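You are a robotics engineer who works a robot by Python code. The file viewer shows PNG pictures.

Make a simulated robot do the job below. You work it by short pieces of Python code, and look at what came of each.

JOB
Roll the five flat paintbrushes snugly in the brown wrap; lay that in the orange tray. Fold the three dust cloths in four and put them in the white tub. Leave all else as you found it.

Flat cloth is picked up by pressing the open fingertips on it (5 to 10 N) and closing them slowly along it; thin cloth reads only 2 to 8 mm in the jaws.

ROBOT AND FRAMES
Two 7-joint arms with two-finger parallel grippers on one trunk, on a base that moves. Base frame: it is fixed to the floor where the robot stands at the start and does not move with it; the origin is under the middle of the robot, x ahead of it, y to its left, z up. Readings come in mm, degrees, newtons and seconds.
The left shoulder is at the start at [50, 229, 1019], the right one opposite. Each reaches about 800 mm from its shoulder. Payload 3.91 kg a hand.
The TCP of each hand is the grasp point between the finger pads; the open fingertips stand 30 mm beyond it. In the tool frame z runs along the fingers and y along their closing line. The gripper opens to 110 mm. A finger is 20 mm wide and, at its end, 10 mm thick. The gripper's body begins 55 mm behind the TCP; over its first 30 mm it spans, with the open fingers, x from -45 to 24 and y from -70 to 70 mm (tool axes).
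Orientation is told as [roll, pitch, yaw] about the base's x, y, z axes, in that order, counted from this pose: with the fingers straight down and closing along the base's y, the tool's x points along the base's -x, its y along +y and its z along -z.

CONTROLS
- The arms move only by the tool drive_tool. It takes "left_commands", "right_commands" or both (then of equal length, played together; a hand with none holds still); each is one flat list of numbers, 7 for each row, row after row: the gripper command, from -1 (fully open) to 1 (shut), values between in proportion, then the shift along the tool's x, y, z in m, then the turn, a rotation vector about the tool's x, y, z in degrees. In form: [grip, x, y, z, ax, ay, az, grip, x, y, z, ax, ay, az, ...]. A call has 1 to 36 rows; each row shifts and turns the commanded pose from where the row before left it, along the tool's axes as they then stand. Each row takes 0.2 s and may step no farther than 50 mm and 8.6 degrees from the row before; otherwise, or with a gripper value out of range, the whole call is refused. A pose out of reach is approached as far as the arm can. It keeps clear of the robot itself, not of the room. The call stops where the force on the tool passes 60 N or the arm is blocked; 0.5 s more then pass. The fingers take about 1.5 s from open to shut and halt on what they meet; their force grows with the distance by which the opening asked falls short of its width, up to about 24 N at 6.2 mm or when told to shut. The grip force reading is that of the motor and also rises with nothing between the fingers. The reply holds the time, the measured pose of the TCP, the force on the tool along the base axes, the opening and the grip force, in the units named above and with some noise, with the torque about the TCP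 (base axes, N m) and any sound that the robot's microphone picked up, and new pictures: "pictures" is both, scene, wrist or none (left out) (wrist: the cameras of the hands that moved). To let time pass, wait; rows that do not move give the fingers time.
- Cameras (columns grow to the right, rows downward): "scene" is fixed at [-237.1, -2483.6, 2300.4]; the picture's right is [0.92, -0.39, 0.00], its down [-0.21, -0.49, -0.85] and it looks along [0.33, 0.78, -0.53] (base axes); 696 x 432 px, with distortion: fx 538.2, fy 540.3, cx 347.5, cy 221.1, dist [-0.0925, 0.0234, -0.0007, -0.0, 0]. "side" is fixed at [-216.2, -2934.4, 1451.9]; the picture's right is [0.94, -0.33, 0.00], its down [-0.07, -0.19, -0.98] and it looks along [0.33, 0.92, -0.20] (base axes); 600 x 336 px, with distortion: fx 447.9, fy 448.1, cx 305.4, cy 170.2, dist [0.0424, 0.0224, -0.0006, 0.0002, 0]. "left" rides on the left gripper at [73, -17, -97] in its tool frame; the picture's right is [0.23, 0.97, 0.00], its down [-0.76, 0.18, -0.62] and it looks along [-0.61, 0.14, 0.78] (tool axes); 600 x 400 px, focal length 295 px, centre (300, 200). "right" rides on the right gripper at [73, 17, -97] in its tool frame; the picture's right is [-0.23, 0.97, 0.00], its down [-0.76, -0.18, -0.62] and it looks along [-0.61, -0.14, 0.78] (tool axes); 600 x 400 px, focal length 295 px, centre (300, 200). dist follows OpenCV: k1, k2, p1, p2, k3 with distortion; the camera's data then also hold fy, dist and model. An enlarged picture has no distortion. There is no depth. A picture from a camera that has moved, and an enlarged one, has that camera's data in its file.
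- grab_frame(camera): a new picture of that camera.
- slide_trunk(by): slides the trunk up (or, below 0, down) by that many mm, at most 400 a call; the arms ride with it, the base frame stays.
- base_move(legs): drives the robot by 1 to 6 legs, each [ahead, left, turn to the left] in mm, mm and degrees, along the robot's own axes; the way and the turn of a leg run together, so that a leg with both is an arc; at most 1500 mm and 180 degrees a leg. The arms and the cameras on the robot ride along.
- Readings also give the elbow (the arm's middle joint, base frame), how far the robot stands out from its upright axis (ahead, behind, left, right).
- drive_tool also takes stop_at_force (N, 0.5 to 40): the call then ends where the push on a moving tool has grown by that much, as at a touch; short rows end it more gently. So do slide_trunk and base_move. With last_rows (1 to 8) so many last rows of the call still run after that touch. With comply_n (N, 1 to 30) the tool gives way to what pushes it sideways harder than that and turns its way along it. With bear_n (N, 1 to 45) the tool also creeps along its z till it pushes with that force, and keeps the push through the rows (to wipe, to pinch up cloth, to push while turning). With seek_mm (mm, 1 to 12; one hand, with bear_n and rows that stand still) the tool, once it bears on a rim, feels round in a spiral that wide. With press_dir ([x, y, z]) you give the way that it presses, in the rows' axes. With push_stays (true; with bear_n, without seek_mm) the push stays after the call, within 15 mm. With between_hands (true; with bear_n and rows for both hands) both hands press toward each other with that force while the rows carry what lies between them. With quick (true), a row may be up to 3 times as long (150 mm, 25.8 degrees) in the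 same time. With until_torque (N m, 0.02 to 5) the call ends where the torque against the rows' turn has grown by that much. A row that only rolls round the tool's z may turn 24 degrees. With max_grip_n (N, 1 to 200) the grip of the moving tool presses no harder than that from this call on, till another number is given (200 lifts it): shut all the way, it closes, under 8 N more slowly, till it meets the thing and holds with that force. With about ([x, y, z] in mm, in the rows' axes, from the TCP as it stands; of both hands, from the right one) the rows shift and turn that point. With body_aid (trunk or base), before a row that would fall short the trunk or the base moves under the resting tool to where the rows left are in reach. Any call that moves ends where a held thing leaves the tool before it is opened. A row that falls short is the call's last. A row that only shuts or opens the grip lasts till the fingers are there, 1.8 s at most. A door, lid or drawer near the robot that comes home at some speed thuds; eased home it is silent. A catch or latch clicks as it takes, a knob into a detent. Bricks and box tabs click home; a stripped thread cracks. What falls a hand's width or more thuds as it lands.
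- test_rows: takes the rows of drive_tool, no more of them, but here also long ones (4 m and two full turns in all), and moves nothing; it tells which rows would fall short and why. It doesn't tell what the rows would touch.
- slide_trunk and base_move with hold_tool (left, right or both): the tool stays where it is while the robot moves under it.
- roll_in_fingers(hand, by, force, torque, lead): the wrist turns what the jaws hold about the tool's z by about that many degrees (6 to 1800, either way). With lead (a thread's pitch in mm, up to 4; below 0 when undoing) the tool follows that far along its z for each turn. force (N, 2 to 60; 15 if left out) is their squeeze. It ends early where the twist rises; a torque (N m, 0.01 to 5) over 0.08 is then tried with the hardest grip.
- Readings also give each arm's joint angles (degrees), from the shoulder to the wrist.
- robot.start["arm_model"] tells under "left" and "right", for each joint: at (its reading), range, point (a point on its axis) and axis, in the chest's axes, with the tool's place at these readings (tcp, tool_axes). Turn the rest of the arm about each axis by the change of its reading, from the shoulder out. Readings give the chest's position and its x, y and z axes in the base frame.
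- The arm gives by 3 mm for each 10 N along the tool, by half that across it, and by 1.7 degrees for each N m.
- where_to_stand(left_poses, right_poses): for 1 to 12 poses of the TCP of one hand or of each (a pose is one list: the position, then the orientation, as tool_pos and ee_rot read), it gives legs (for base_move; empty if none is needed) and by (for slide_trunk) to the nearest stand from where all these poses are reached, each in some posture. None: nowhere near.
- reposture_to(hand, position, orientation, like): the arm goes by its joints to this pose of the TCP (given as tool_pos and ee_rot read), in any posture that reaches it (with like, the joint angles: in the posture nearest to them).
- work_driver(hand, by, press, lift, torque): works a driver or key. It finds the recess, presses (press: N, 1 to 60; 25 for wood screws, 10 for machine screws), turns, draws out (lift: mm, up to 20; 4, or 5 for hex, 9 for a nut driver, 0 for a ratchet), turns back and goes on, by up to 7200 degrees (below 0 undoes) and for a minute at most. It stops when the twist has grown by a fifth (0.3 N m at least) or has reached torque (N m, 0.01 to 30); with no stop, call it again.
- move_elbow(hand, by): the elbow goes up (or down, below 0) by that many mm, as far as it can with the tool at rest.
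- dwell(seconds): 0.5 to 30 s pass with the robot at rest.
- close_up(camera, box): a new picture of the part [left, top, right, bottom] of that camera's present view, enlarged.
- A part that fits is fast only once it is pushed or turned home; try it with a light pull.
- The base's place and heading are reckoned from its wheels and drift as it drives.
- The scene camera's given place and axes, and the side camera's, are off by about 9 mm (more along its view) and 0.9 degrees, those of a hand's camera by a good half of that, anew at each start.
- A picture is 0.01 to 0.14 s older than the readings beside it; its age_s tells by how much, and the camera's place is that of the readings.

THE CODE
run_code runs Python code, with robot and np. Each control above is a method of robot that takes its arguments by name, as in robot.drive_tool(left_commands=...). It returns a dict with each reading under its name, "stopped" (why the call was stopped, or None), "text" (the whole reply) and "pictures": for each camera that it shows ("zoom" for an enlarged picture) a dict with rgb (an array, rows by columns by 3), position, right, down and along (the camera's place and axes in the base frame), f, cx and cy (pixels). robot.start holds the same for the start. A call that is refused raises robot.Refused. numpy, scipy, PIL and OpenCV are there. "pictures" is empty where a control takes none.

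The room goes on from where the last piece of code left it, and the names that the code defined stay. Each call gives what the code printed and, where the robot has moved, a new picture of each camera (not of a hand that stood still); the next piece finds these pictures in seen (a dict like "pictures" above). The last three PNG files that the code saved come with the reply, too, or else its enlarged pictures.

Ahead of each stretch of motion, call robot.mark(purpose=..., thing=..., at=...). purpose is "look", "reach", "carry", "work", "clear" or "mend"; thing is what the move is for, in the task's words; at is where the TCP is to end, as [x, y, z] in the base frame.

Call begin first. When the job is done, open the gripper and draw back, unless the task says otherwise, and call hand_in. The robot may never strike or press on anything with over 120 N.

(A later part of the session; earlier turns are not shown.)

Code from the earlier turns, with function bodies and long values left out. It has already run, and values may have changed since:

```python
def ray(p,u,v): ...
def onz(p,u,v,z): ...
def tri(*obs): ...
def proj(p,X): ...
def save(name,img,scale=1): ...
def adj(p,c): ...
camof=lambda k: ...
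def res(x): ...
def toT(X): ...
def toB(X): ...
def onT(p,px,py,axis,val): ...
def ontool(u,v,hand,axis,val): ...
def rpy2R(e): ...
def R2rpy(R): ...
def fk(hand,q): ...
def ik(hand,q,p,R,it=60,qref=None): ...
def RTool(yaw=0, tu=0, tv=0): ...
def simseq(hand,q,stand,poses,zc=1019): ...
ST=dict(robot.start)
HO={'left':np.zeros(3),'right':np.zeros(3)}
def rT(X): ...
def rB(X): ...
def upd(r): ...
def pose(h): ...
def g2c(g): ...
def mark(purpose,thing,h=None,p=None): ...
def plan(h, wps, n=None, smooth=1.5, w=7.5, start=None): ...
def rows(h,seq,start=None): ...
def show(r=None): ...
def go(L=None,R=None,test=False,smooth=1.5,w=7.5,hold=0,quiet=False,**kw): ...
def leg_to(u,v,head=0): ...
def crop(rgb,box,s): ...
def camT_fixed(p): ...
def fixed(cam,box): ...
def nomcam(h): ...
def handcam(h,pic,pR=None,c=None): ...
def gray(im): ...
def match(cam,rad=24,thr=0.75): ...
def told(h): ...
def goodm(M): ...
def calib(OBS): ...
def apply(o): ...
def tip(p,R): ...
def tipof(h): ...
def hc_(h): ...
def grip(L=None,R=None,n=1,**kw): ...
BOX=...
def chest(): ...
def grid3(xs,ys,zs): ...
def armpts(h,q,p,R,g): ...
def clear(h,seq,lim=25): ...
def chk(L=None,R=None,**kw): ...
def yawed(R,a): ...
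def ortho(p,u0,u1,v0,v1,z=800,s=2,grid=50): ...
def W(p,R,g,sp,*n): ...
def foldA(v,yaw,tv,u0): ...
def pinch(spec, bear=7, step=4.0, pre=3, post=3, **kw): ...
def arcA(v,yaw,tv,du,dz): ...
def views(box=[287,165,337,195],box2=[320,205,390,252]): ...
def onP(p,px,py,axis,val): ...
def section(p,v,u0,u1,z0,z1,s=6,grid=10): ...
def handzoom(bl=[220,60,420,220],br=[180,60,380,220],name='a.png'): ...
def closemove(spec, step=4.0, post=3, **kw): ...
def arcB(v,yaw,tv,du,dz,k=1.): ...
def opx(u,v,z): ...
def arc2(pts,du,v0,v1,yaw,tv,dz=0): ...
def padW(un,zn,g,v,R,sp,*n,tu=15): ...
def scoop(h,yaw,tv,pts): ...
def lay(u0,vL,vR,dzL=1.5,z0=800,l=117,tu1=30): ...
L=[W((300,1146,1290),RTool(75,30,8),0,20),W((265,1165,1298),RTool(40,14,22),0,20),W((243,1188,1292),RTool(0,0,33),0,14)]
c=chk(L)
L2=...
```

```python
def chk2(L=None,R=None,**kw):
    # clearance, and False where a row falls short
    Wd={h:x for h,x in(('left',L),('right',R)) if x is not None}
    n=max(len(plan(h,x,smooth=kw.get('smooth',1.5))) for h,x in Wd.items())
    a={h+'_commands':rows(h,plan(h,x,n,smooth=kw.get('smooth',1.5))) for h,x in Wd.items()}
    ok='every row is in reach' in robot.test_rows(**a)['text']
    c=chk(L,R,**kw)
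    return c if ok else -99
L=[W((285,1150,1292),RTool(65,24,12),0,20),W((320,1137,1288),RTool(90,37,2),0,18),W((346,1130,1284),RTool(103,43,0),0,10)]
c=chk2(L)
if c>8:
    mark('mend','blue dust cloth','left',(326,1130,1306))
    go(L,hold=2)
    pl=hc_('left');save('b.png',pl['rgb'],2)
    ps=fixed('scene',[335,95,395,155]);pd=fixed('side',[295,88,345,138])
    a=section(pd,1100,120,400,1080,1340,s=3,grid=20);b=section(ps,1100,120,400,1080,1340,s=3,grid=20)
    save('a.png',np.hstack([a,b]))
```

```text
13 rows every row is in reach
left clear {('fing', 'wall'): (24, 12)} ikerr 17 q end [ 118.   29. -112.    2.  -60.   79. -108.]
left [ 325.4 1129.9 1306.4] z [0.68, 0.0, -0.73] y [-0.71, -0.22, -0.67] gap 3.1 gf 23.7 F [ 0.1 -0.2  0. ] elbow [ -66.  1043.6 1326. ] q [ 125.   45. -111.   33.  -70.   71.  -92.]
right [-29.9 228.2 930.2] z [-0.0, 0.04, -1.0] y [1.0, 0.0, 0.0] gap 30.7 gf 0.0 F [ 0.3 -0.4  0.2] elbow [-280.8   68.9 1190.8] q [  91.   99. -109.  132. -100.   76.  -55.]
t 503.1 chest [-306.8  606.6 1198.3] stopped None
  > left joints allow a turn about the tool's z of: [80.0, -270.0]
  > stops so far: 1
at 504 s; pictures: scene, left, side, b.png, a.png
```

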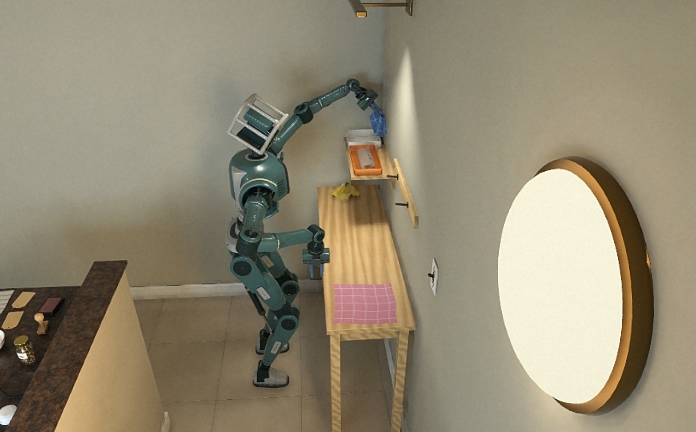

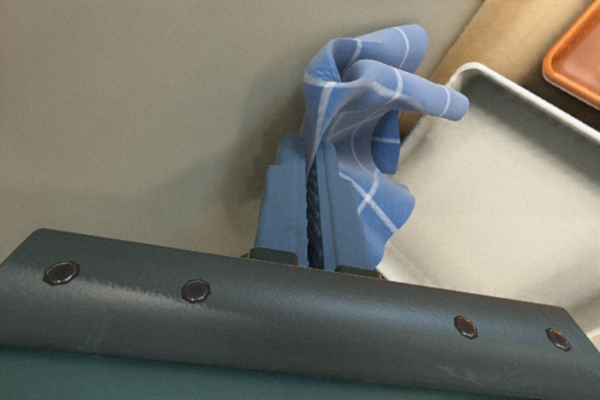

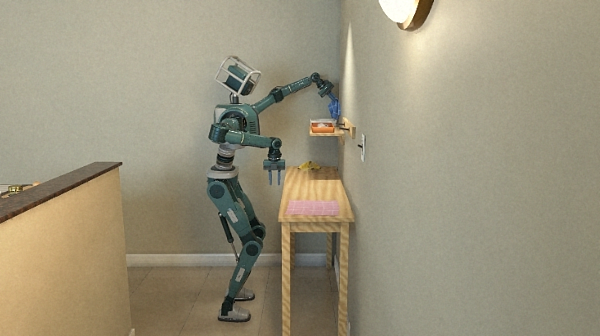

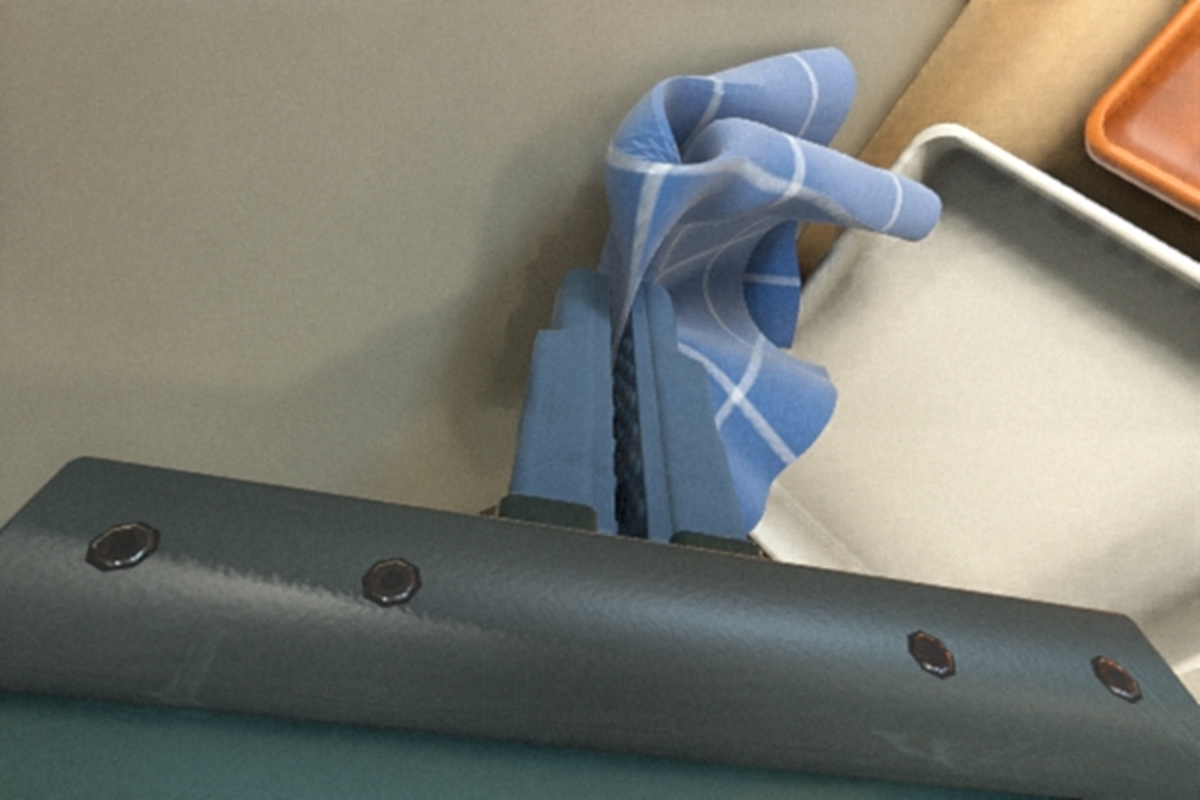

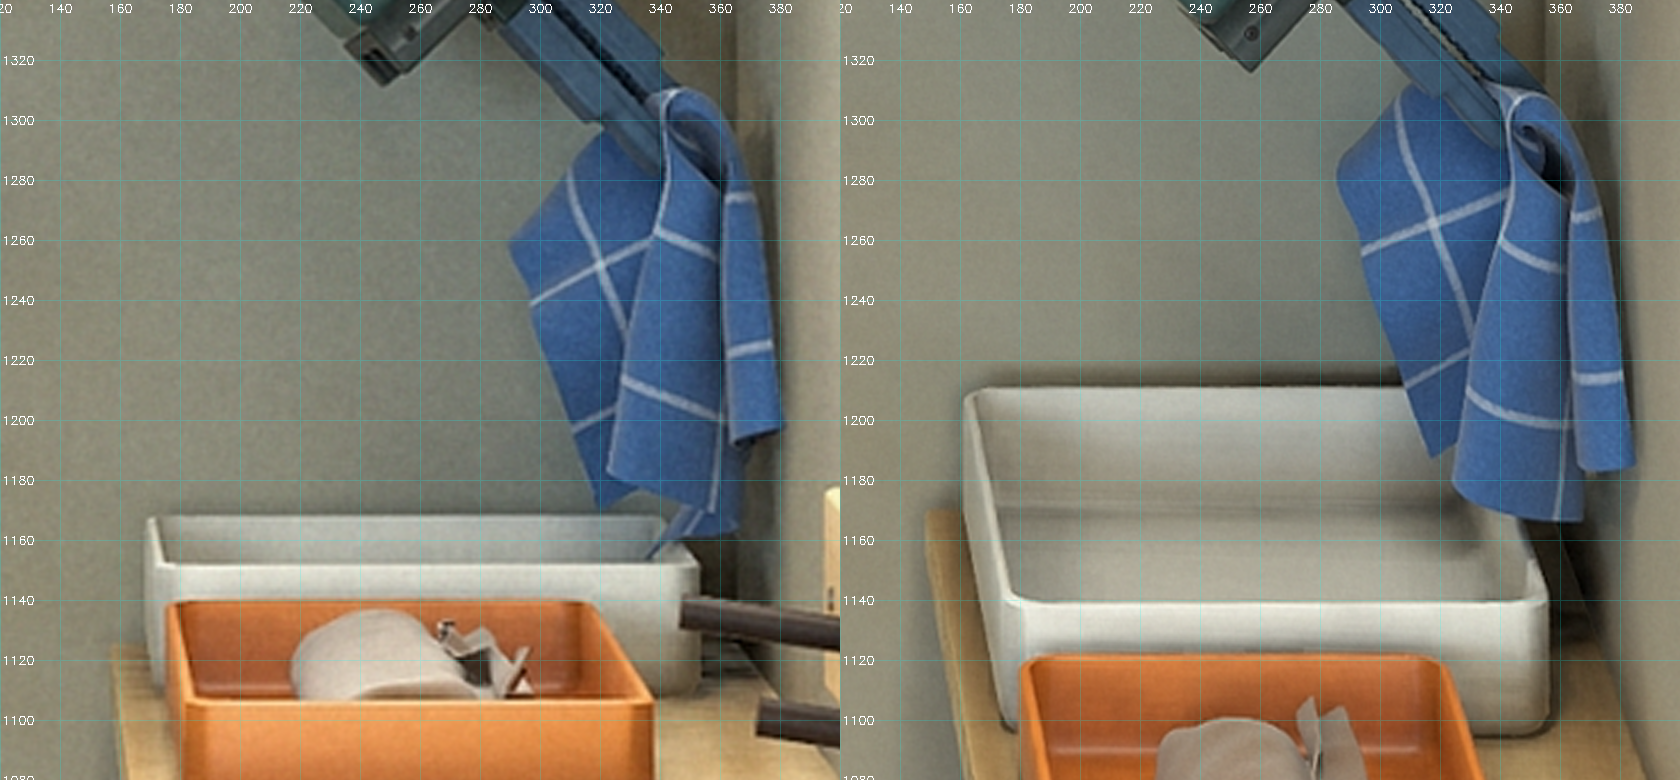

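```python
L=[W((300,1138,1300),RTool(95,32,0),0,26),W((200,1141,1298),RTool(90,14,0),0,30),W((130,1142,1275),RTool(90,4,0),0,24),W((122,1142,1238),RTool(90,3,0),0,14)]
L+=[W((u,1144,z),RTool(90,t,0),0,sp) for u,z,t,sp in [(150,1216,4,16),(192,1186,6,16),(228,1153,9,16),(265,1132,13,14),(303,1126,16,10)]]
c=chk2(L)
if c>8:
    mark('carry','blue dust cloth','left',(295,1144,1155))
    go(L,hold=1)
    pl=hc_('left');save('c.png',ortho(pl,150,360,1040,1250,z=1118,s=4,grid=20))
    ps=fixed('scene',[335,95,395,155]);pd=fixed('side',[295,92,345,138])
    a=section(pd,1100,120,390,1080,1280,s=3,grid=20);b=section(ps,1100,120,390,1080,1280,s=3,grid=20)
    save('a.png',np.hstack([a,b]))
```

```text
27 rows every row is in reach
left clear {('fing', 'shelf'): (13, 26)} ikerr 0 q end [ 110.   41. -114.   23.  -69.   85. -110.]
left [ 295.5 1142.9 1155. ] z [0.27, -0.0, -0.96] y [-0.96, 0.0, -0.27] gap 3.1 gf 23.8 F [-0.3 -0.4  1. ] elbow [ -22.8 1022.3 1278. ] q [ 110.   40. -116.   21.  -66.   86. -111.]
right [-29.9 228.1 930.1] z [-0.0, 0.04, -1.0] y [1.0, 0.0, 0.0] gap 30.7 gf 0.1 F [-0.2 -0.8  0.3] elbow [-280.8   68.9 1190.8] q [  91.   99. -109.  132. -100.   76.  -55.]
t 509.3 chest [-306.8  606.5 1198.4] stopped None
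  > left joints allow a turn about the tool's z of: [60.0, -280.0]
  > stops so far: 1
at 509 s; pictures: scene, left, side, c.png, a.png
```

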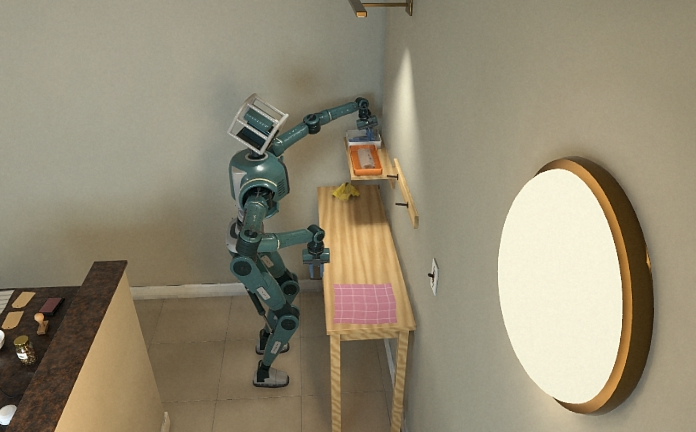

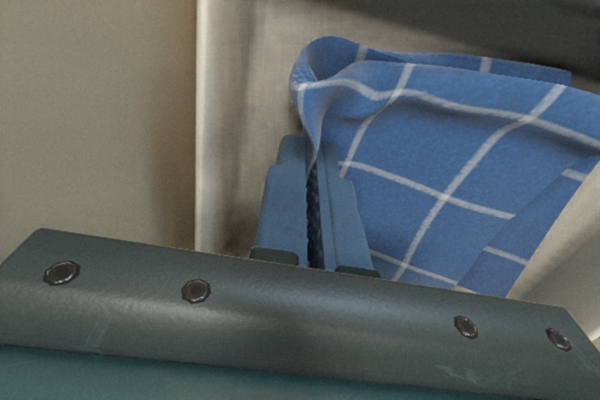

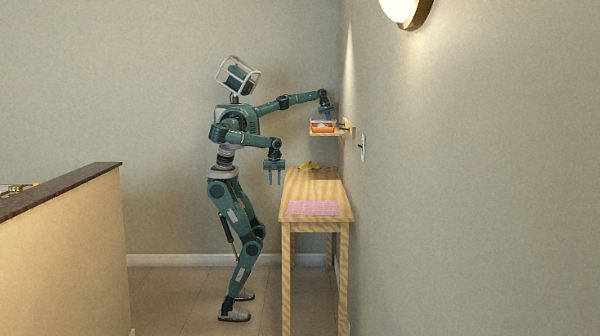

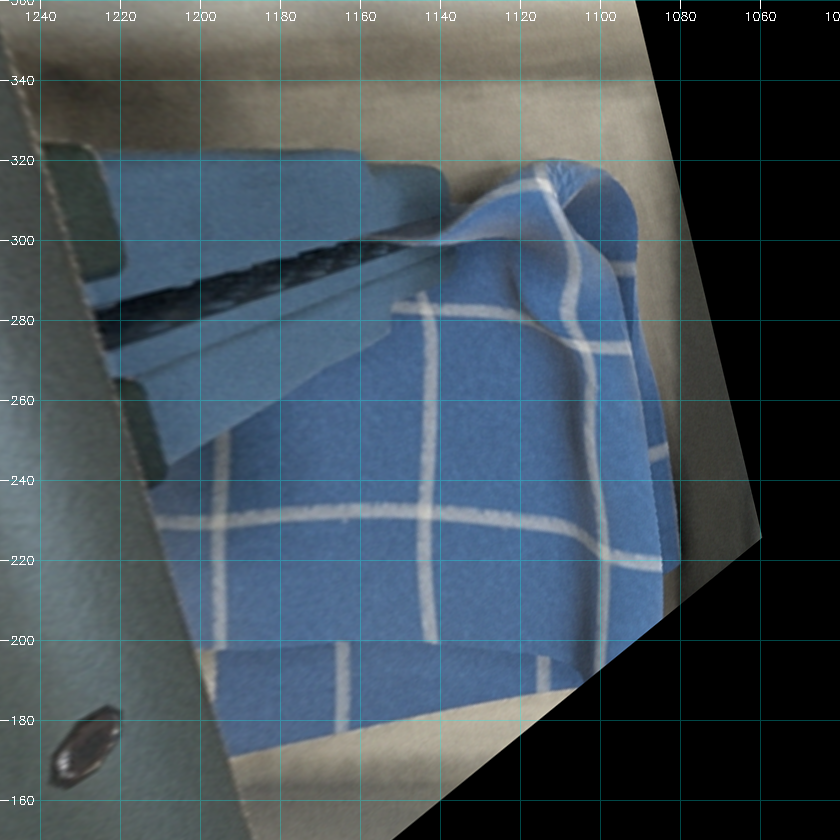

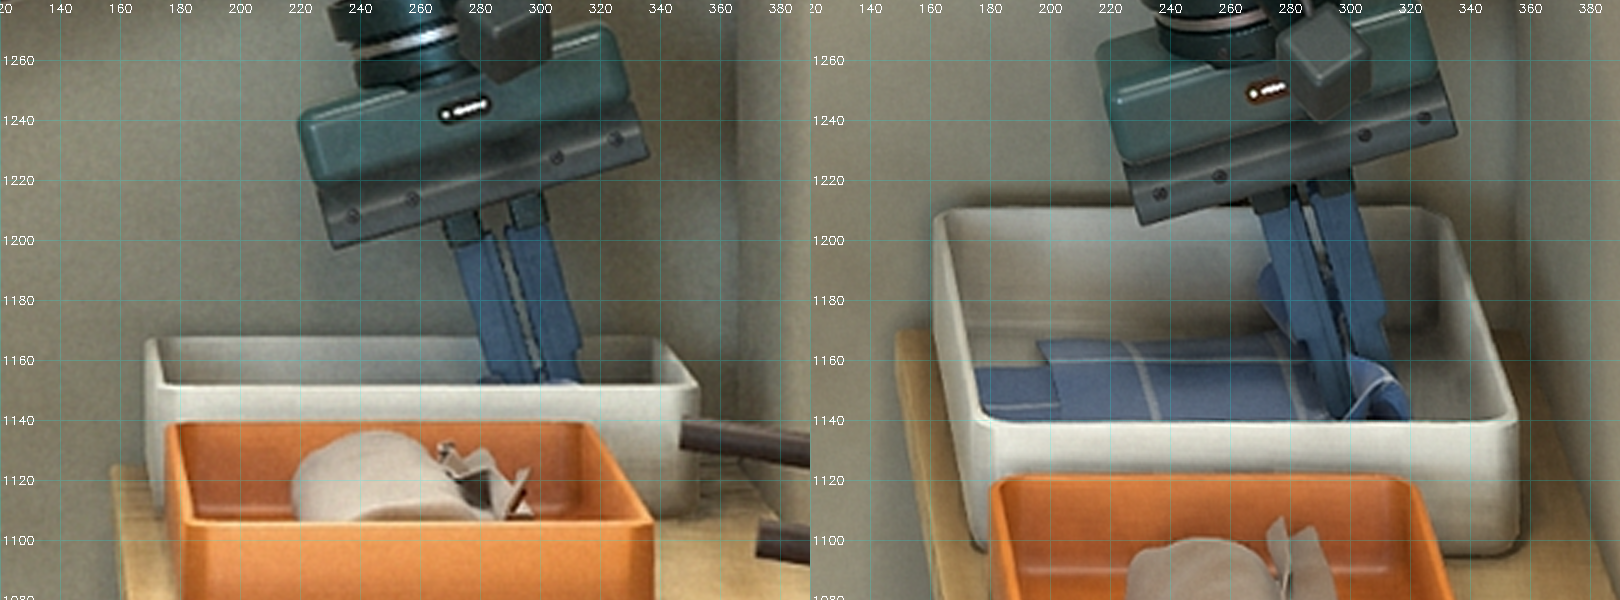

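```python
mark('clear','blue dust cloth','left',(225,1165,1275))
L=[W((304,1143,1126),RTool(90,16,0),20,8,3),W((312,1143,1137),RTool(90,17,0),20,6),W((316,1143,1152),RTool(90,20,0),18,7),W((305,1146,1182),RTool(90,21,0),18,16),W((240,1175,1250),RTool(90,12,0),24,26)]
c=chk2(L,smooth=1.0)
if c>5:
    go(L,smooth=1.0,hold=1)
    pl=hc_('left');save('c.png',ortho(pl,150,360,1040,1250,z=1118,s=4,grid=20))
    ps=fixed('scene',[335,95,395,155]);pd=fixed('side',[295,92,345,138])
    a=section(pd,1100,120,390,1080,1280,s=3,grid=20);b=section(ps,1100,120,390,1080,1280,s=3,grid=20)
    save('a.png',np.hstack([a,b]))
```

```text
15 rows left hand would fall short: row 13, 14 (row 13: joint 4 at its end (1 is at the shoulder); short by 24.0 mm and 2.0 degrees; the last pose is in reach with the trunk moved by 50.0 mm; with body_aid the robot looks for a place from which the rows are in reach)
left clear {('fing', 'shelf'): (10, 2), ('fing', 'tubB'): (13, 7), ('wrist', 'side'): (25, 14)} ikerr 12 q end [ 123.   37. -120.    9.  -70.  102. -120.]
at 509 s; pictures: scene, side
```

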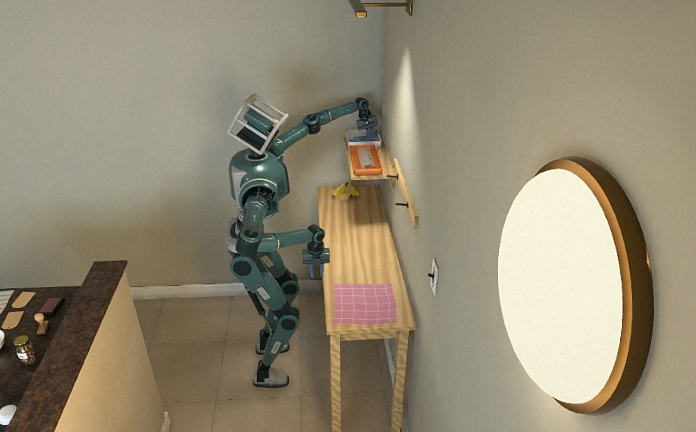

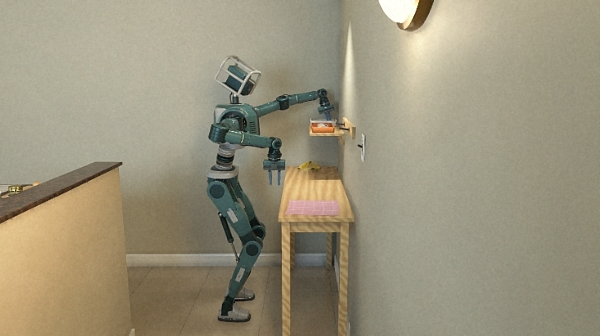

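```python
L=[W((304,1143,1126),RTool(90,16,0),20,8,3),W((312,1143,1137),RTool(90,17,0),20,6),W((316,1143,1152),RTool(90,21,0),18,7),W((302,1145,1180),RTool(90,23,0),18,16),W((245,1165,1225),RTool(90,17,0),24,24)]
c=chk2(L,smooth=1.0)
if c>5:
    mark('clear','blue dust cloth','left',(236,1165,1254))
    go(L,smooth=1.0,hold=1)
    pl=hc_('left');save('c.png',ortho(pl,150,360,1040,1250,z=1118,s=4,grid=20))
    ps=fixed('scene',[335,95,395,155]);pd=fixed('side',[295,92,345,138])
    a=section(pd,1100,120,390,1080,1280,s=3,grid=20);b=section(ps,1100,120,390,1080,1280,s=3,grid=20)
    save('a.png',np.hstack([a,b]))
```

```text
14 rows every row is in reach
left clear {('fing', 'shelf'): (10, 2), ('fing', 'tubB'): (13, 7)} ikerr 0 q end [ 127.   47. -119.   30.  -71.   94. -110.]
left [ 236.  1165.5 1252.8] z [0.3, 0.0, -0.95] y [-0.95, -0.0, -0.3] gap 24.5 gf 0.1 F [ 0.3 -0.5 -0.1] elbow [ -77.1 1054.9 1323. ] q [ 127.   48. -118.   32.  -72.   94. -108.]
right [-29.8 228.3 930.2] z [-0.0, 0.04, -1.0] y [1.0, 0.0, 0.0] gap 30.7 gf 0.1 F [0.1 0.1 0.1] elbow [-280.8   68.9 1190.8] q [  91.   99. -109.  132. -100.   76.  -55.]
t 512.6 chest [-306.7  606.7 1198.3] stopped None
  > left joints allow a turn about the tool's z of: [60.0, -280.0]
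  > stops so far: 1
at 513 s; pictures: scene, left, side, c.png, a.png
```

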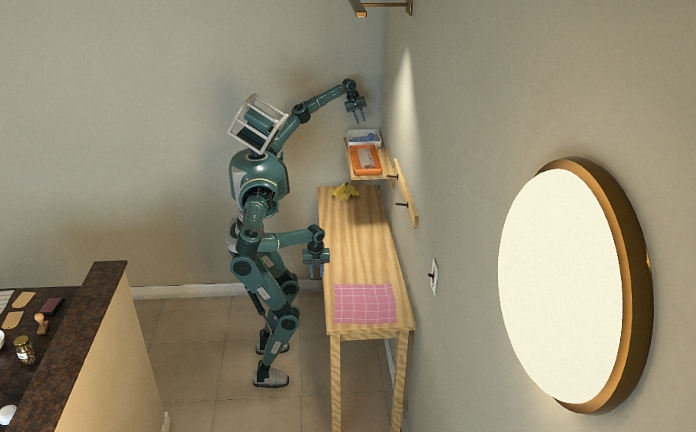

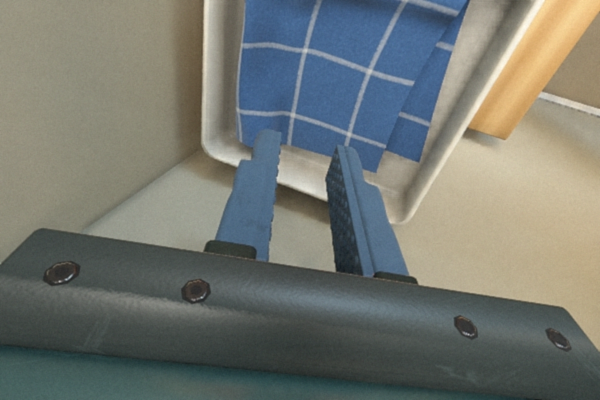

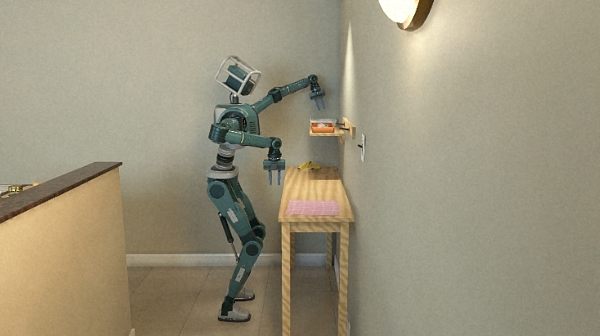

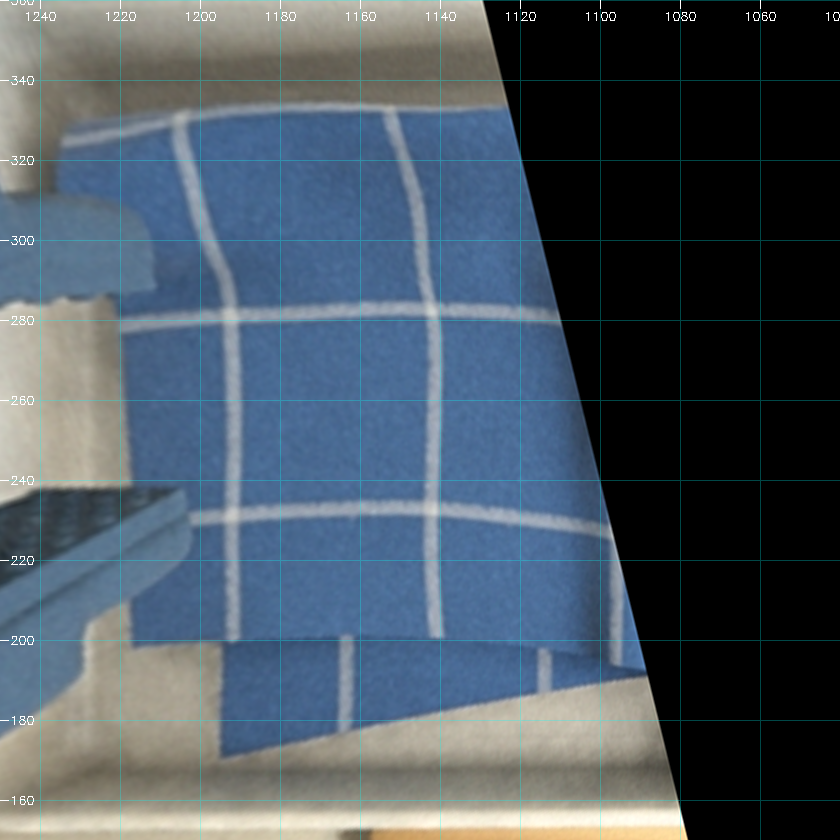

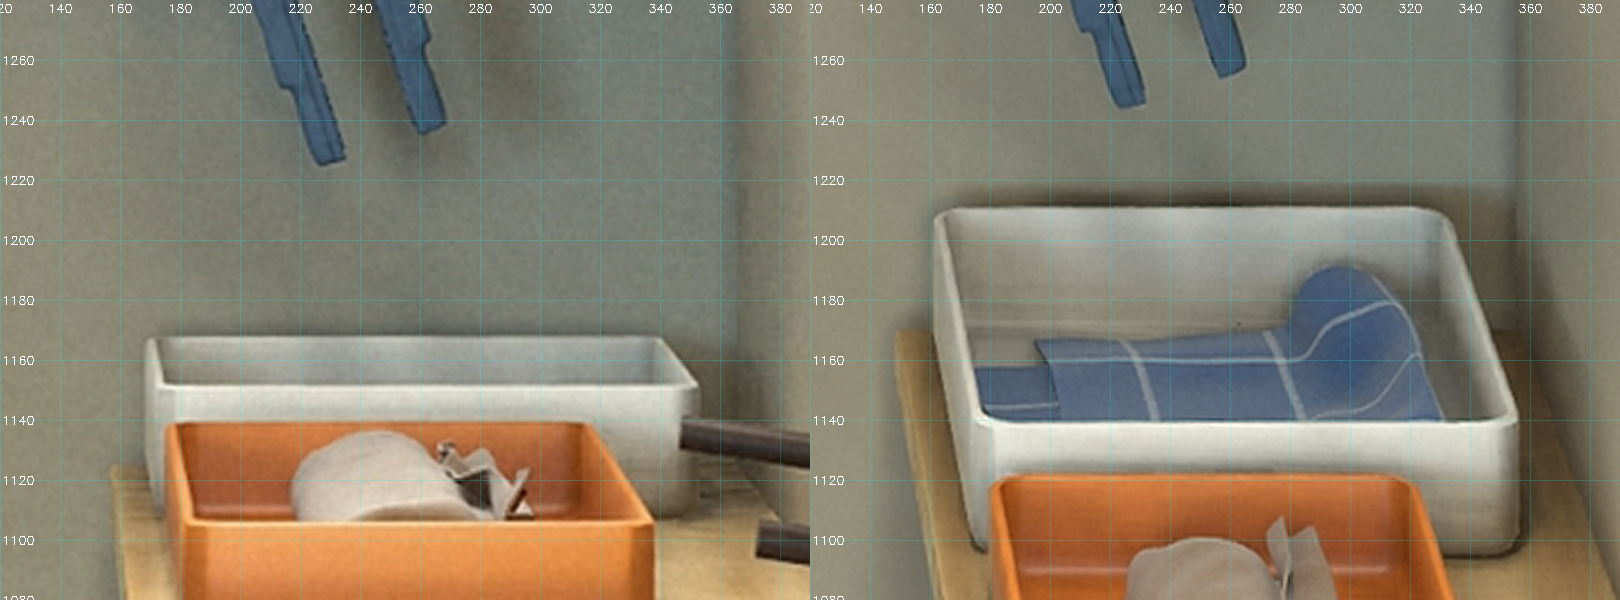

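```python
show()
z=robot.close_up(camera='left',box=[200,0,520,213])['pictures']['zoom'];save('a.png',z['rgb'],1.6)
ps=fixed('scene',[342,120,387,150]);save('b.png',ps['rgb'],1.5)
```

```text
left [ 236.  1165.5 1252.8] z [0.3, 0.0, -0.95] y [-0.95, -0.0, -0.3] gap 24.5 gf 0.1 F [ 0.3 -0.5 -0.1] elbow [ -77.1 1054.9 1323. ] q [ 127.   48. -118.   32.  -72.   94. -108.]
right [-29.8 228.3 930.2] z [-0.0, 0.04, -1.0] y [1.0, 0.0, 0.0] gap 30.7 gf 0.1 F [0.1 0.1 0.1] elbow [-280.8   68.9 1190.8] q [  91.   99. -109.  132. -100.   76.  -55.]
t 512.6 chest [-306.7  606.7 1198.3] stopped None
at 513 s; pictures: a.png, b.png
```

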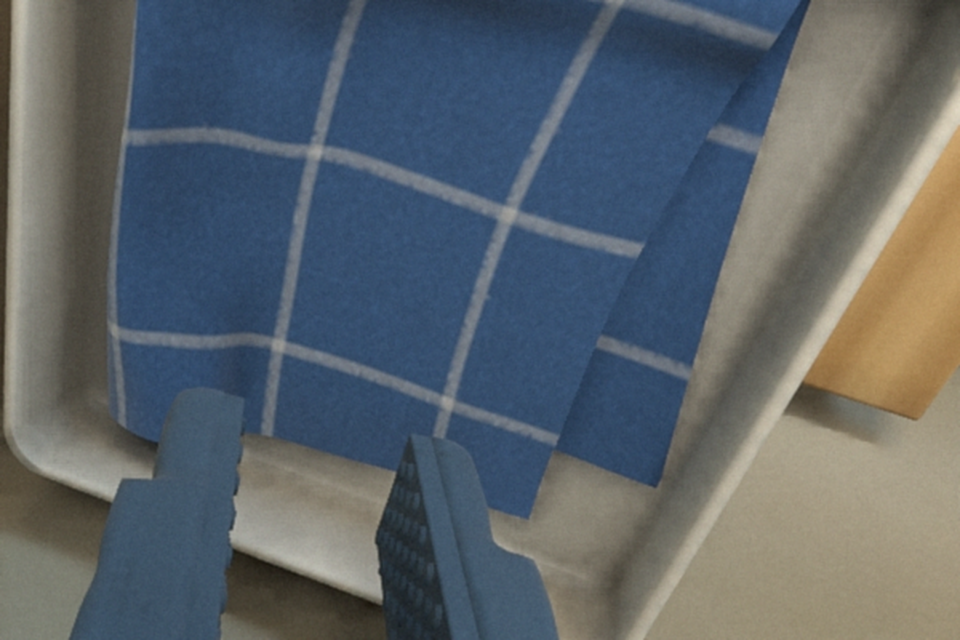

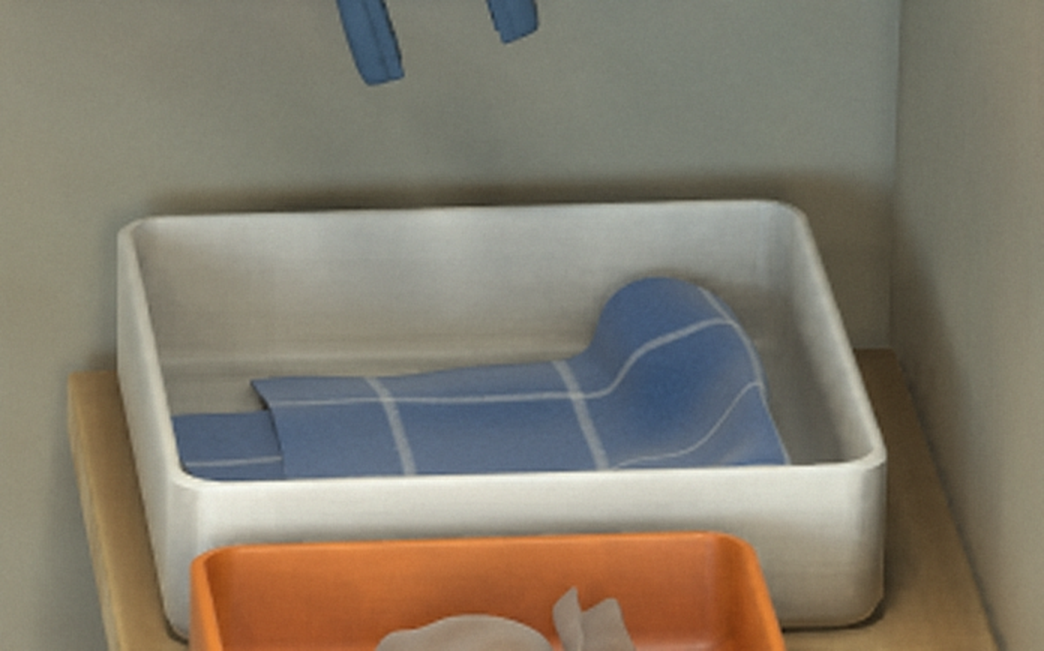

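```python
Rs=RTool(90,8,14)
L=[W((250,1188,1165),Rs,12,20),W((254,1196,1133),Rs,12,12)]
c=chk2(L+[W((254,1196,1120),Rs,12,6),W((236,1196,1120),Rs,12,6),W((225,1185,1170),Rs,12,20)])
if c>3:
    mark('work','blue dust cloth','left',(232,1189,1150))
    go(L,quiet=True)
    r=go([W((254,1196,1116),Rs,12,4)],stop_at_force=3,quiet=True);print(r['stopped'],tipof('left'),ST['left_tool_force'] if 'left_tool_force' in ST else '')
    show()
    pl=hc_('left');save('c.png',ortho(pl,150,360,1040,1250,z=1118,s=4,grid=20))
```

```text
16 rows every row is in reach
left clear {('fing', 'shelf'): (5, 9), ('fing', 'tubL'): (24, 7)} ikerr 0 q end [ 127.   52. -126.   48.  -83.   91. -100.]
stopped in row 6 (left hand): the force on the tool changed by as much as was asked; the commanded pose now lies on the row's line, as far along as the tool got [ 253.9 1195.  1121.8] 
left [ 249.9 1187.8 1150.6] z [0.13, 0.24, -0.96] y [-0.99, -0.0, -0.14] gap 13.3 gf 0.0 F [ 0.3 -0.2  1. ] elbow [ -58.2 1054.7 1290.1] q [ 117.   47. -123.   38.  -81.   86. -104.]
right [-30.1 228.1 930.1] z [-0.0, 0.04, -1.0] y [1.0, 0.0, 0.0] gap 30.7 gf 0.0 F [ 0.4 -0.1  0. ] elbow [-280.8   68.9 1190.8] q [  91.   99. -109.  132. -100.   76.  -55.]
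t 516.3 chest [-306.9  606.5 1198.3] stopped stopped in row 6 (left hand): the force on the tool changed by as much as was asked; the commanded pose now lies on the row's line, as far along as the tool got
at 516 s; pictures: scene, left, side, c.png
```

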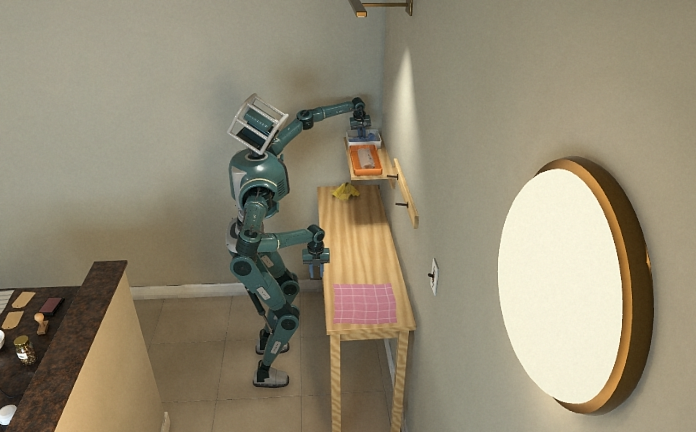

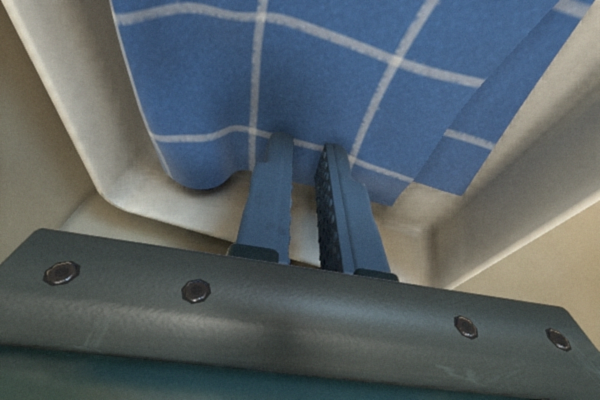

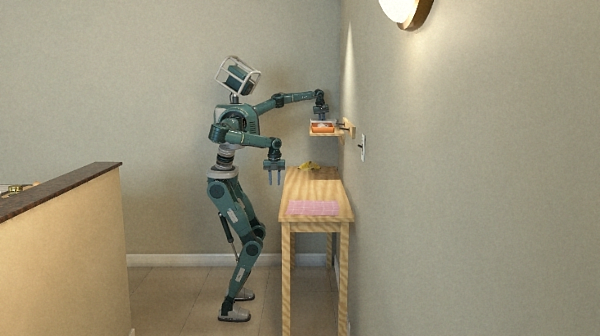

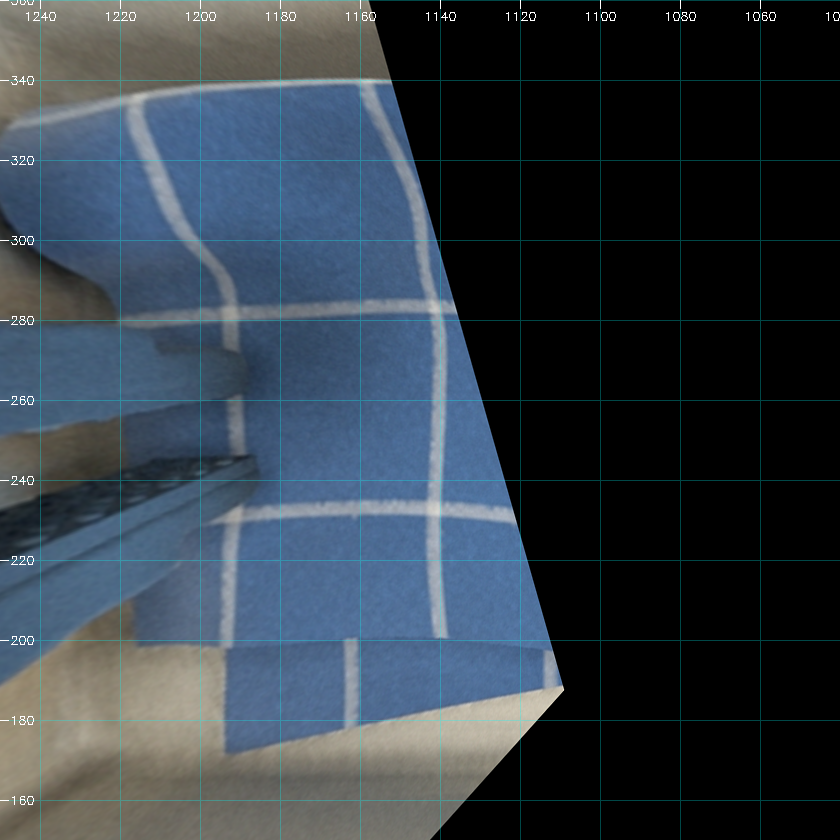

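```python
t0=tipof('left');p0,R_=pose('left')
dn=[float(x) for x in R_.T@np.array([0,0,-1.])]
go([W(t0+[-18,-2,0],Rs,12,4)],bear_n=2.5,press_dir=dn,quiet=True);print(tipof('left'))
pl=hc_('left');a=ortho(pl,150,360,1040,1250,z=1118,s=3,grid=20)
mark('clear','blue dust cloth','left',(200,1130,1250))
t1=tipof('left')
L=[W(t1+[0,-1,14],Rs,12,8),W((232,1172,1170),RTool(90,10,8),16,20),W((215,1135,1222),RTool(90,12,0),24,24)]
if chk2(L)>3:
    go(L,hold=1)
    pl=hc_('left');save('c.png',np.hstack([a,ortho(pl,150,360,1040,1250,z=1118,s=3,grid=20)]))
    ps=fixed('scene',[342,120,387,150]);save('b.png',ps['rgb'],1.3)
```

```text
[ 235.8 1193.4 1121.7]
8 rows every row is in reach
left clear {('fing', 'shelf'): (10, 0)} ikerr 0 q end [ 131.   53. -118.   47.  -75.   99.  -99.]
left [ 209.9 1135.9 1250.7] z [0.21, -0.0, -0.98] y [-0.98, 0.0, -0.21] gap 22.3 gf 0.0 F [ 0.2 -0.5 -0.1] elbow [ -99.9 1072.2 1323.2] q [ 130.   52. -116.   46.  -76.   99.  -99.]
right [-29.8 228.2 930.2] z [-0.0, 0.04, -1.0] y [1.0, 0.0, 0.0] gap 30.7 gf 0.0 F [ 0.5 -0.2  0.2] elbow [-280.8   68.9 1190.8] q [  91.   99. -109.  132. -100.   76.  -55.]
t 520.2 chest [-306.6  606.6 1198.3] stopped None
  > left joints allow a turn about the tool's z of: [70.0, -270.0]
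  > stops so far: 1
at 520 s; pictures: scene, left, side, c.png, b.png
```

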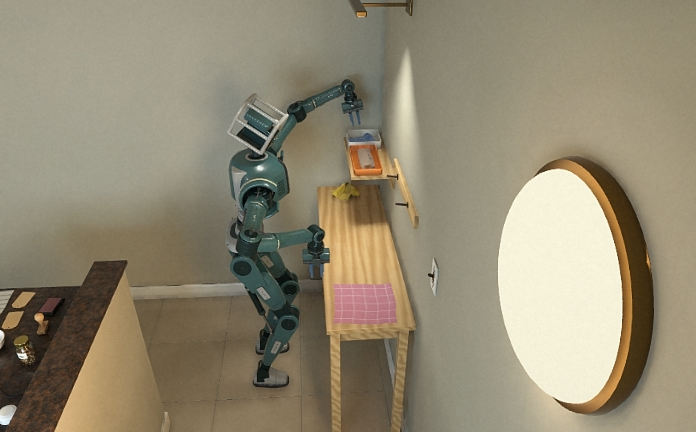

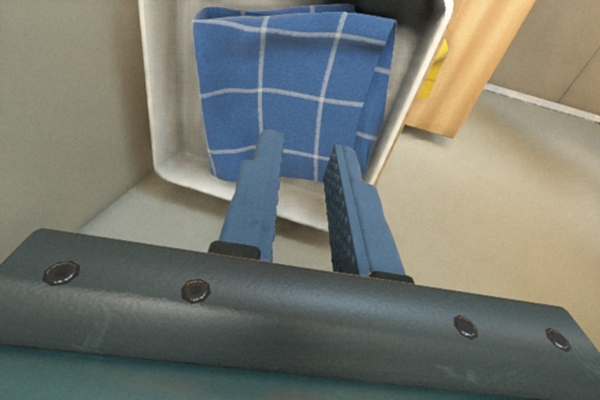

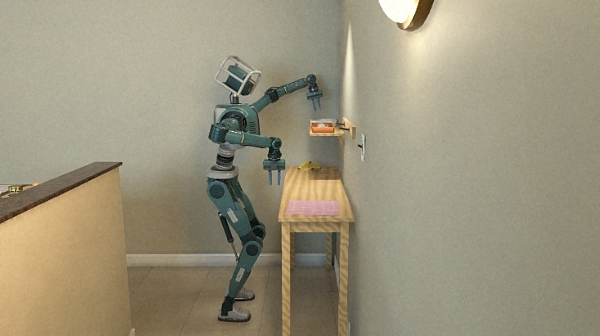

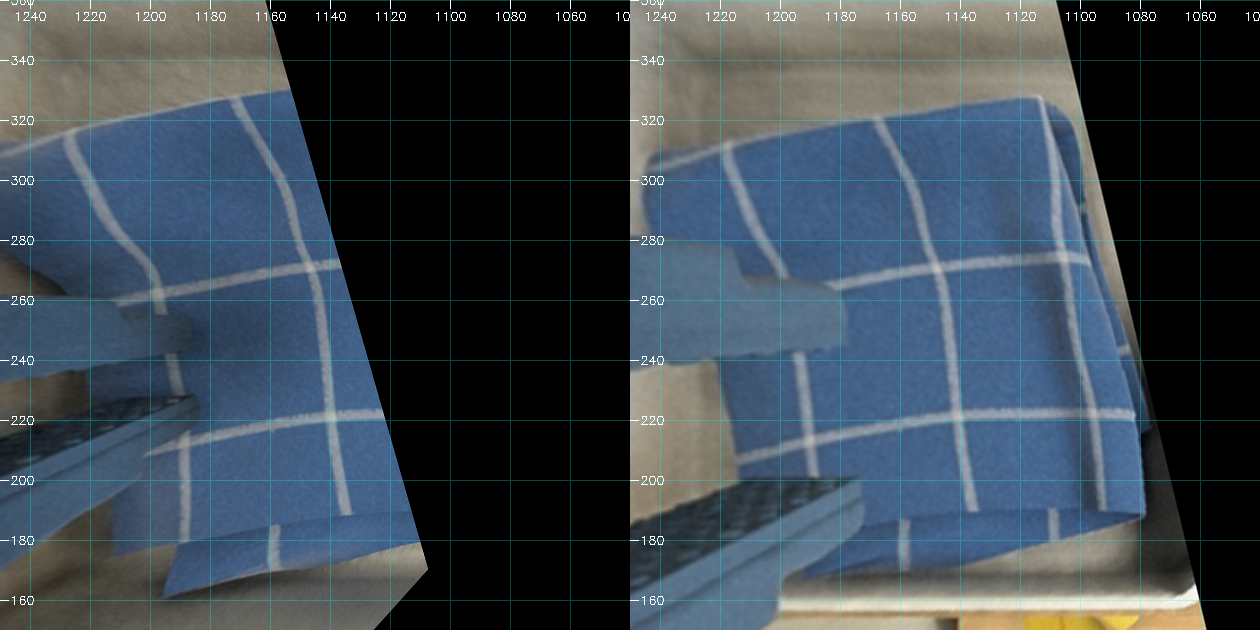

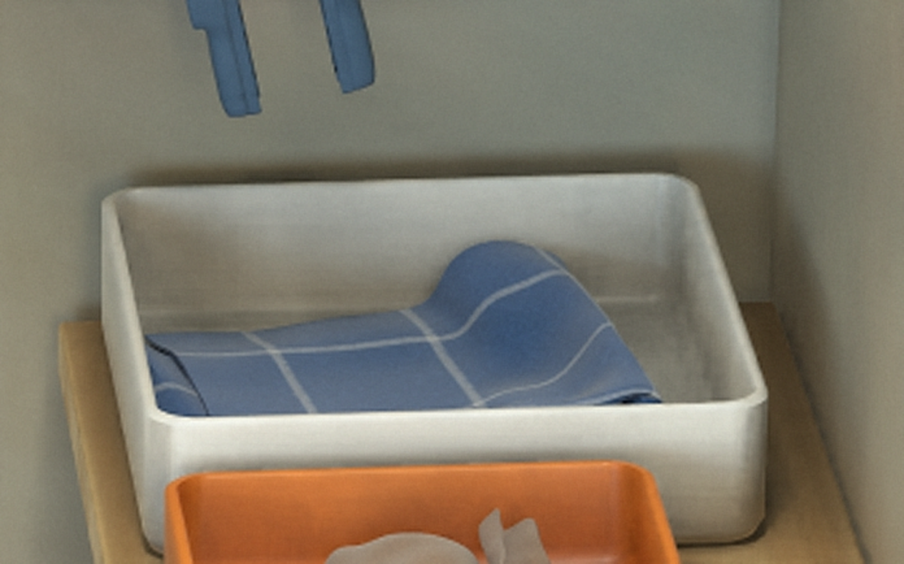

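```python
ps=fixed('scene',[318,170,372,206]);pd=fixed('side',[285,150,330,178])
save('a.png',ps['rgb'],1.6);save('b.png',pd['rgb'],1.8)
save('c.png',ortho(ps,0,365,950,1260,z=802,s=2.6,grid=20))
print(HO)
```

```text
{'left': array([-0.2, -3.5,  1.5]), 'right': array([ 1.6,  0.5, -0.2])}
at 520 s; pictures: a.png, b.png, c.png
```

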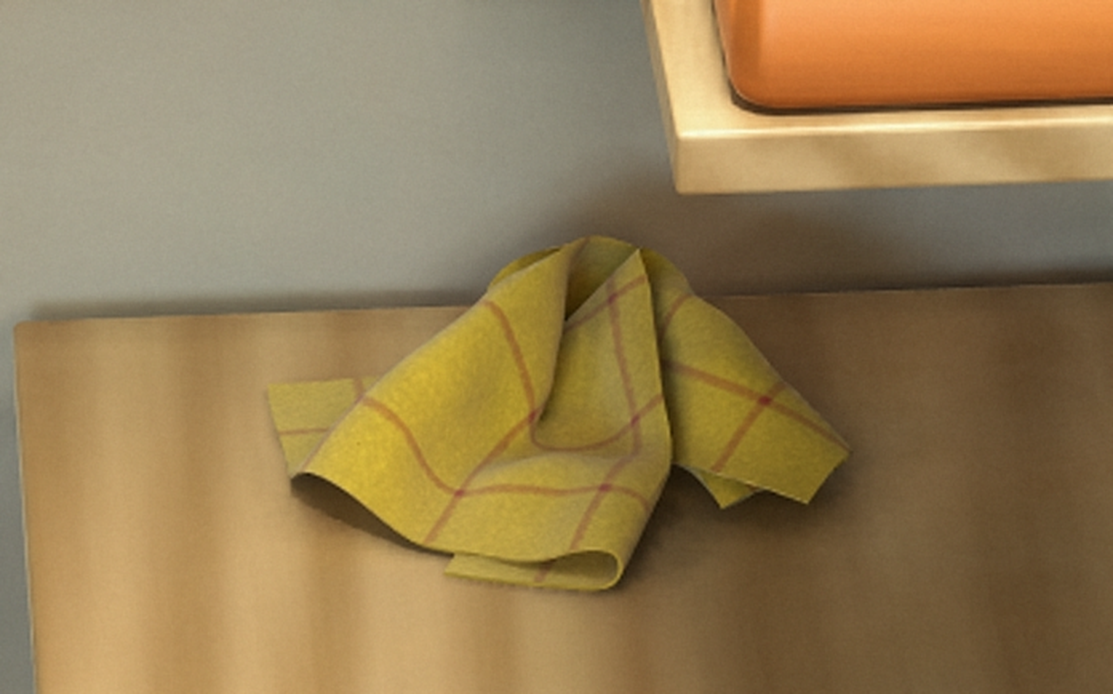

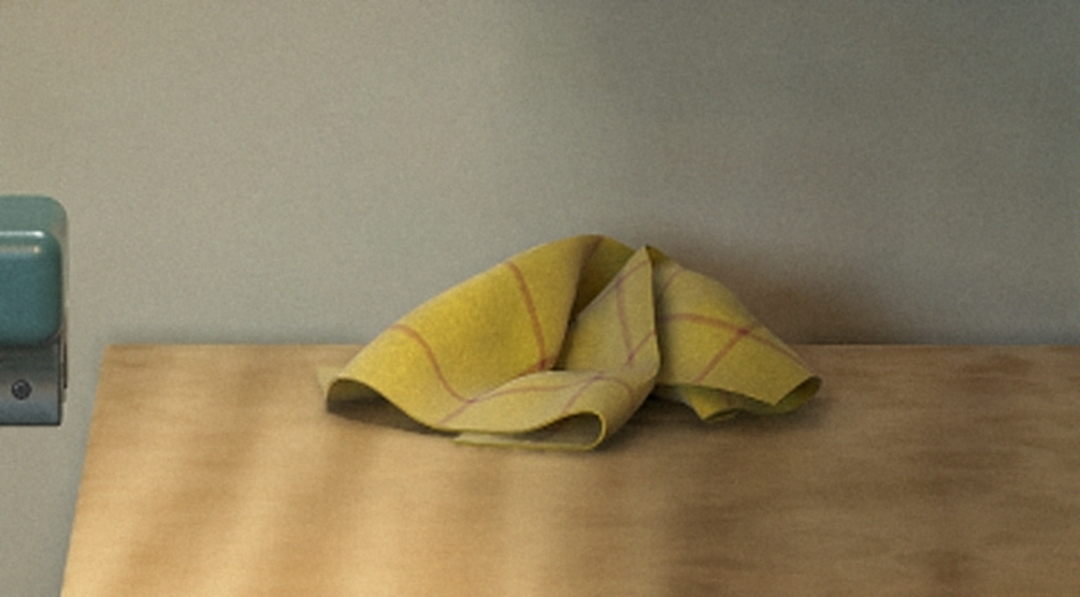

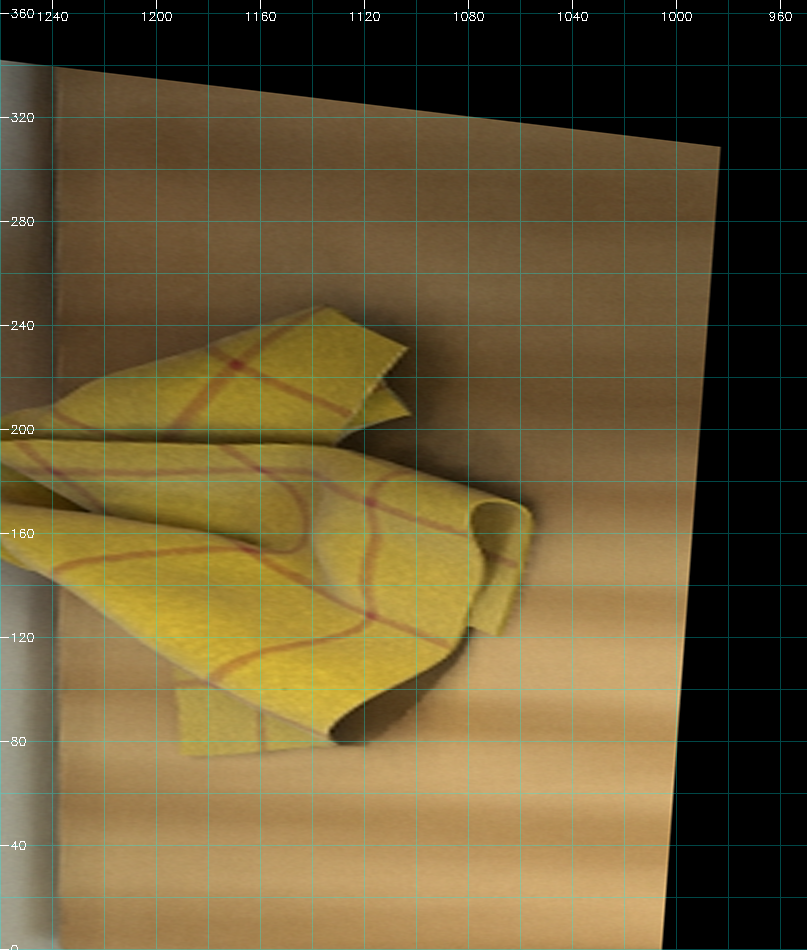

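```python
L=[W((110,1135,1222),RTool(90,12,2),26,40),W((62,1140,1170),RTool(90,10,6),26,40),W((58,1160,1000),RTool(90,8,10),26,45),W((76,1176,880),RTool(90,3,8),26,34)]
c=chk2(L)
chk2(L+[W((86,1179,803),RTool(90,0,4),26,20)])
if c>10:
    mark('reach','yellow dust cloth','left',(86,1177,832))
    go(L,hold=1)
    pl=hc_('left');save('c.png',ortho(pl,20,260,1020,1260,z=801,s=4,grid=20))
```

```text
14 rows every row is in reach
left clear {} ikerr 0 q end [ 121.   84. -143.   90.  -95.   66.  -83.]
18 rows every row is in reach
left clear {} ikerr 0 q end [ 102.   71. -144.   74.  -77.   51.  -92.]
left [  73.8 1170.3  909.2] z [0.05, 0.13, -0.99] y [-1.0, -0.0, -0.05] gap 25.4 gf 0.0 F [ 0.3 -0.5  0.1] elbow [-218.3 1144.2 1198.9] q [ 113.   85. -133.   90.  -96.   68.  -83.]
right [-29.9 228.2 930.4] z [-0.0, 0.04, -1.0] y [1.0, 0.0, 0.0] gap 30.7 gf 0.1 F [ 0.4 -0.1 -0.1] elbow [-280.8   68.9 1190.8] q [  88.   99. -105.  132. -100.   76.  -55.]
t 523.5 chest [-306.9  606.8 1195.2] stopped None
  > left joints allow a turn about the tool's z of: [80.0, -250.0]
  > stops so far: 1
at 524 s; pictures: scene, left, side, c.png
```

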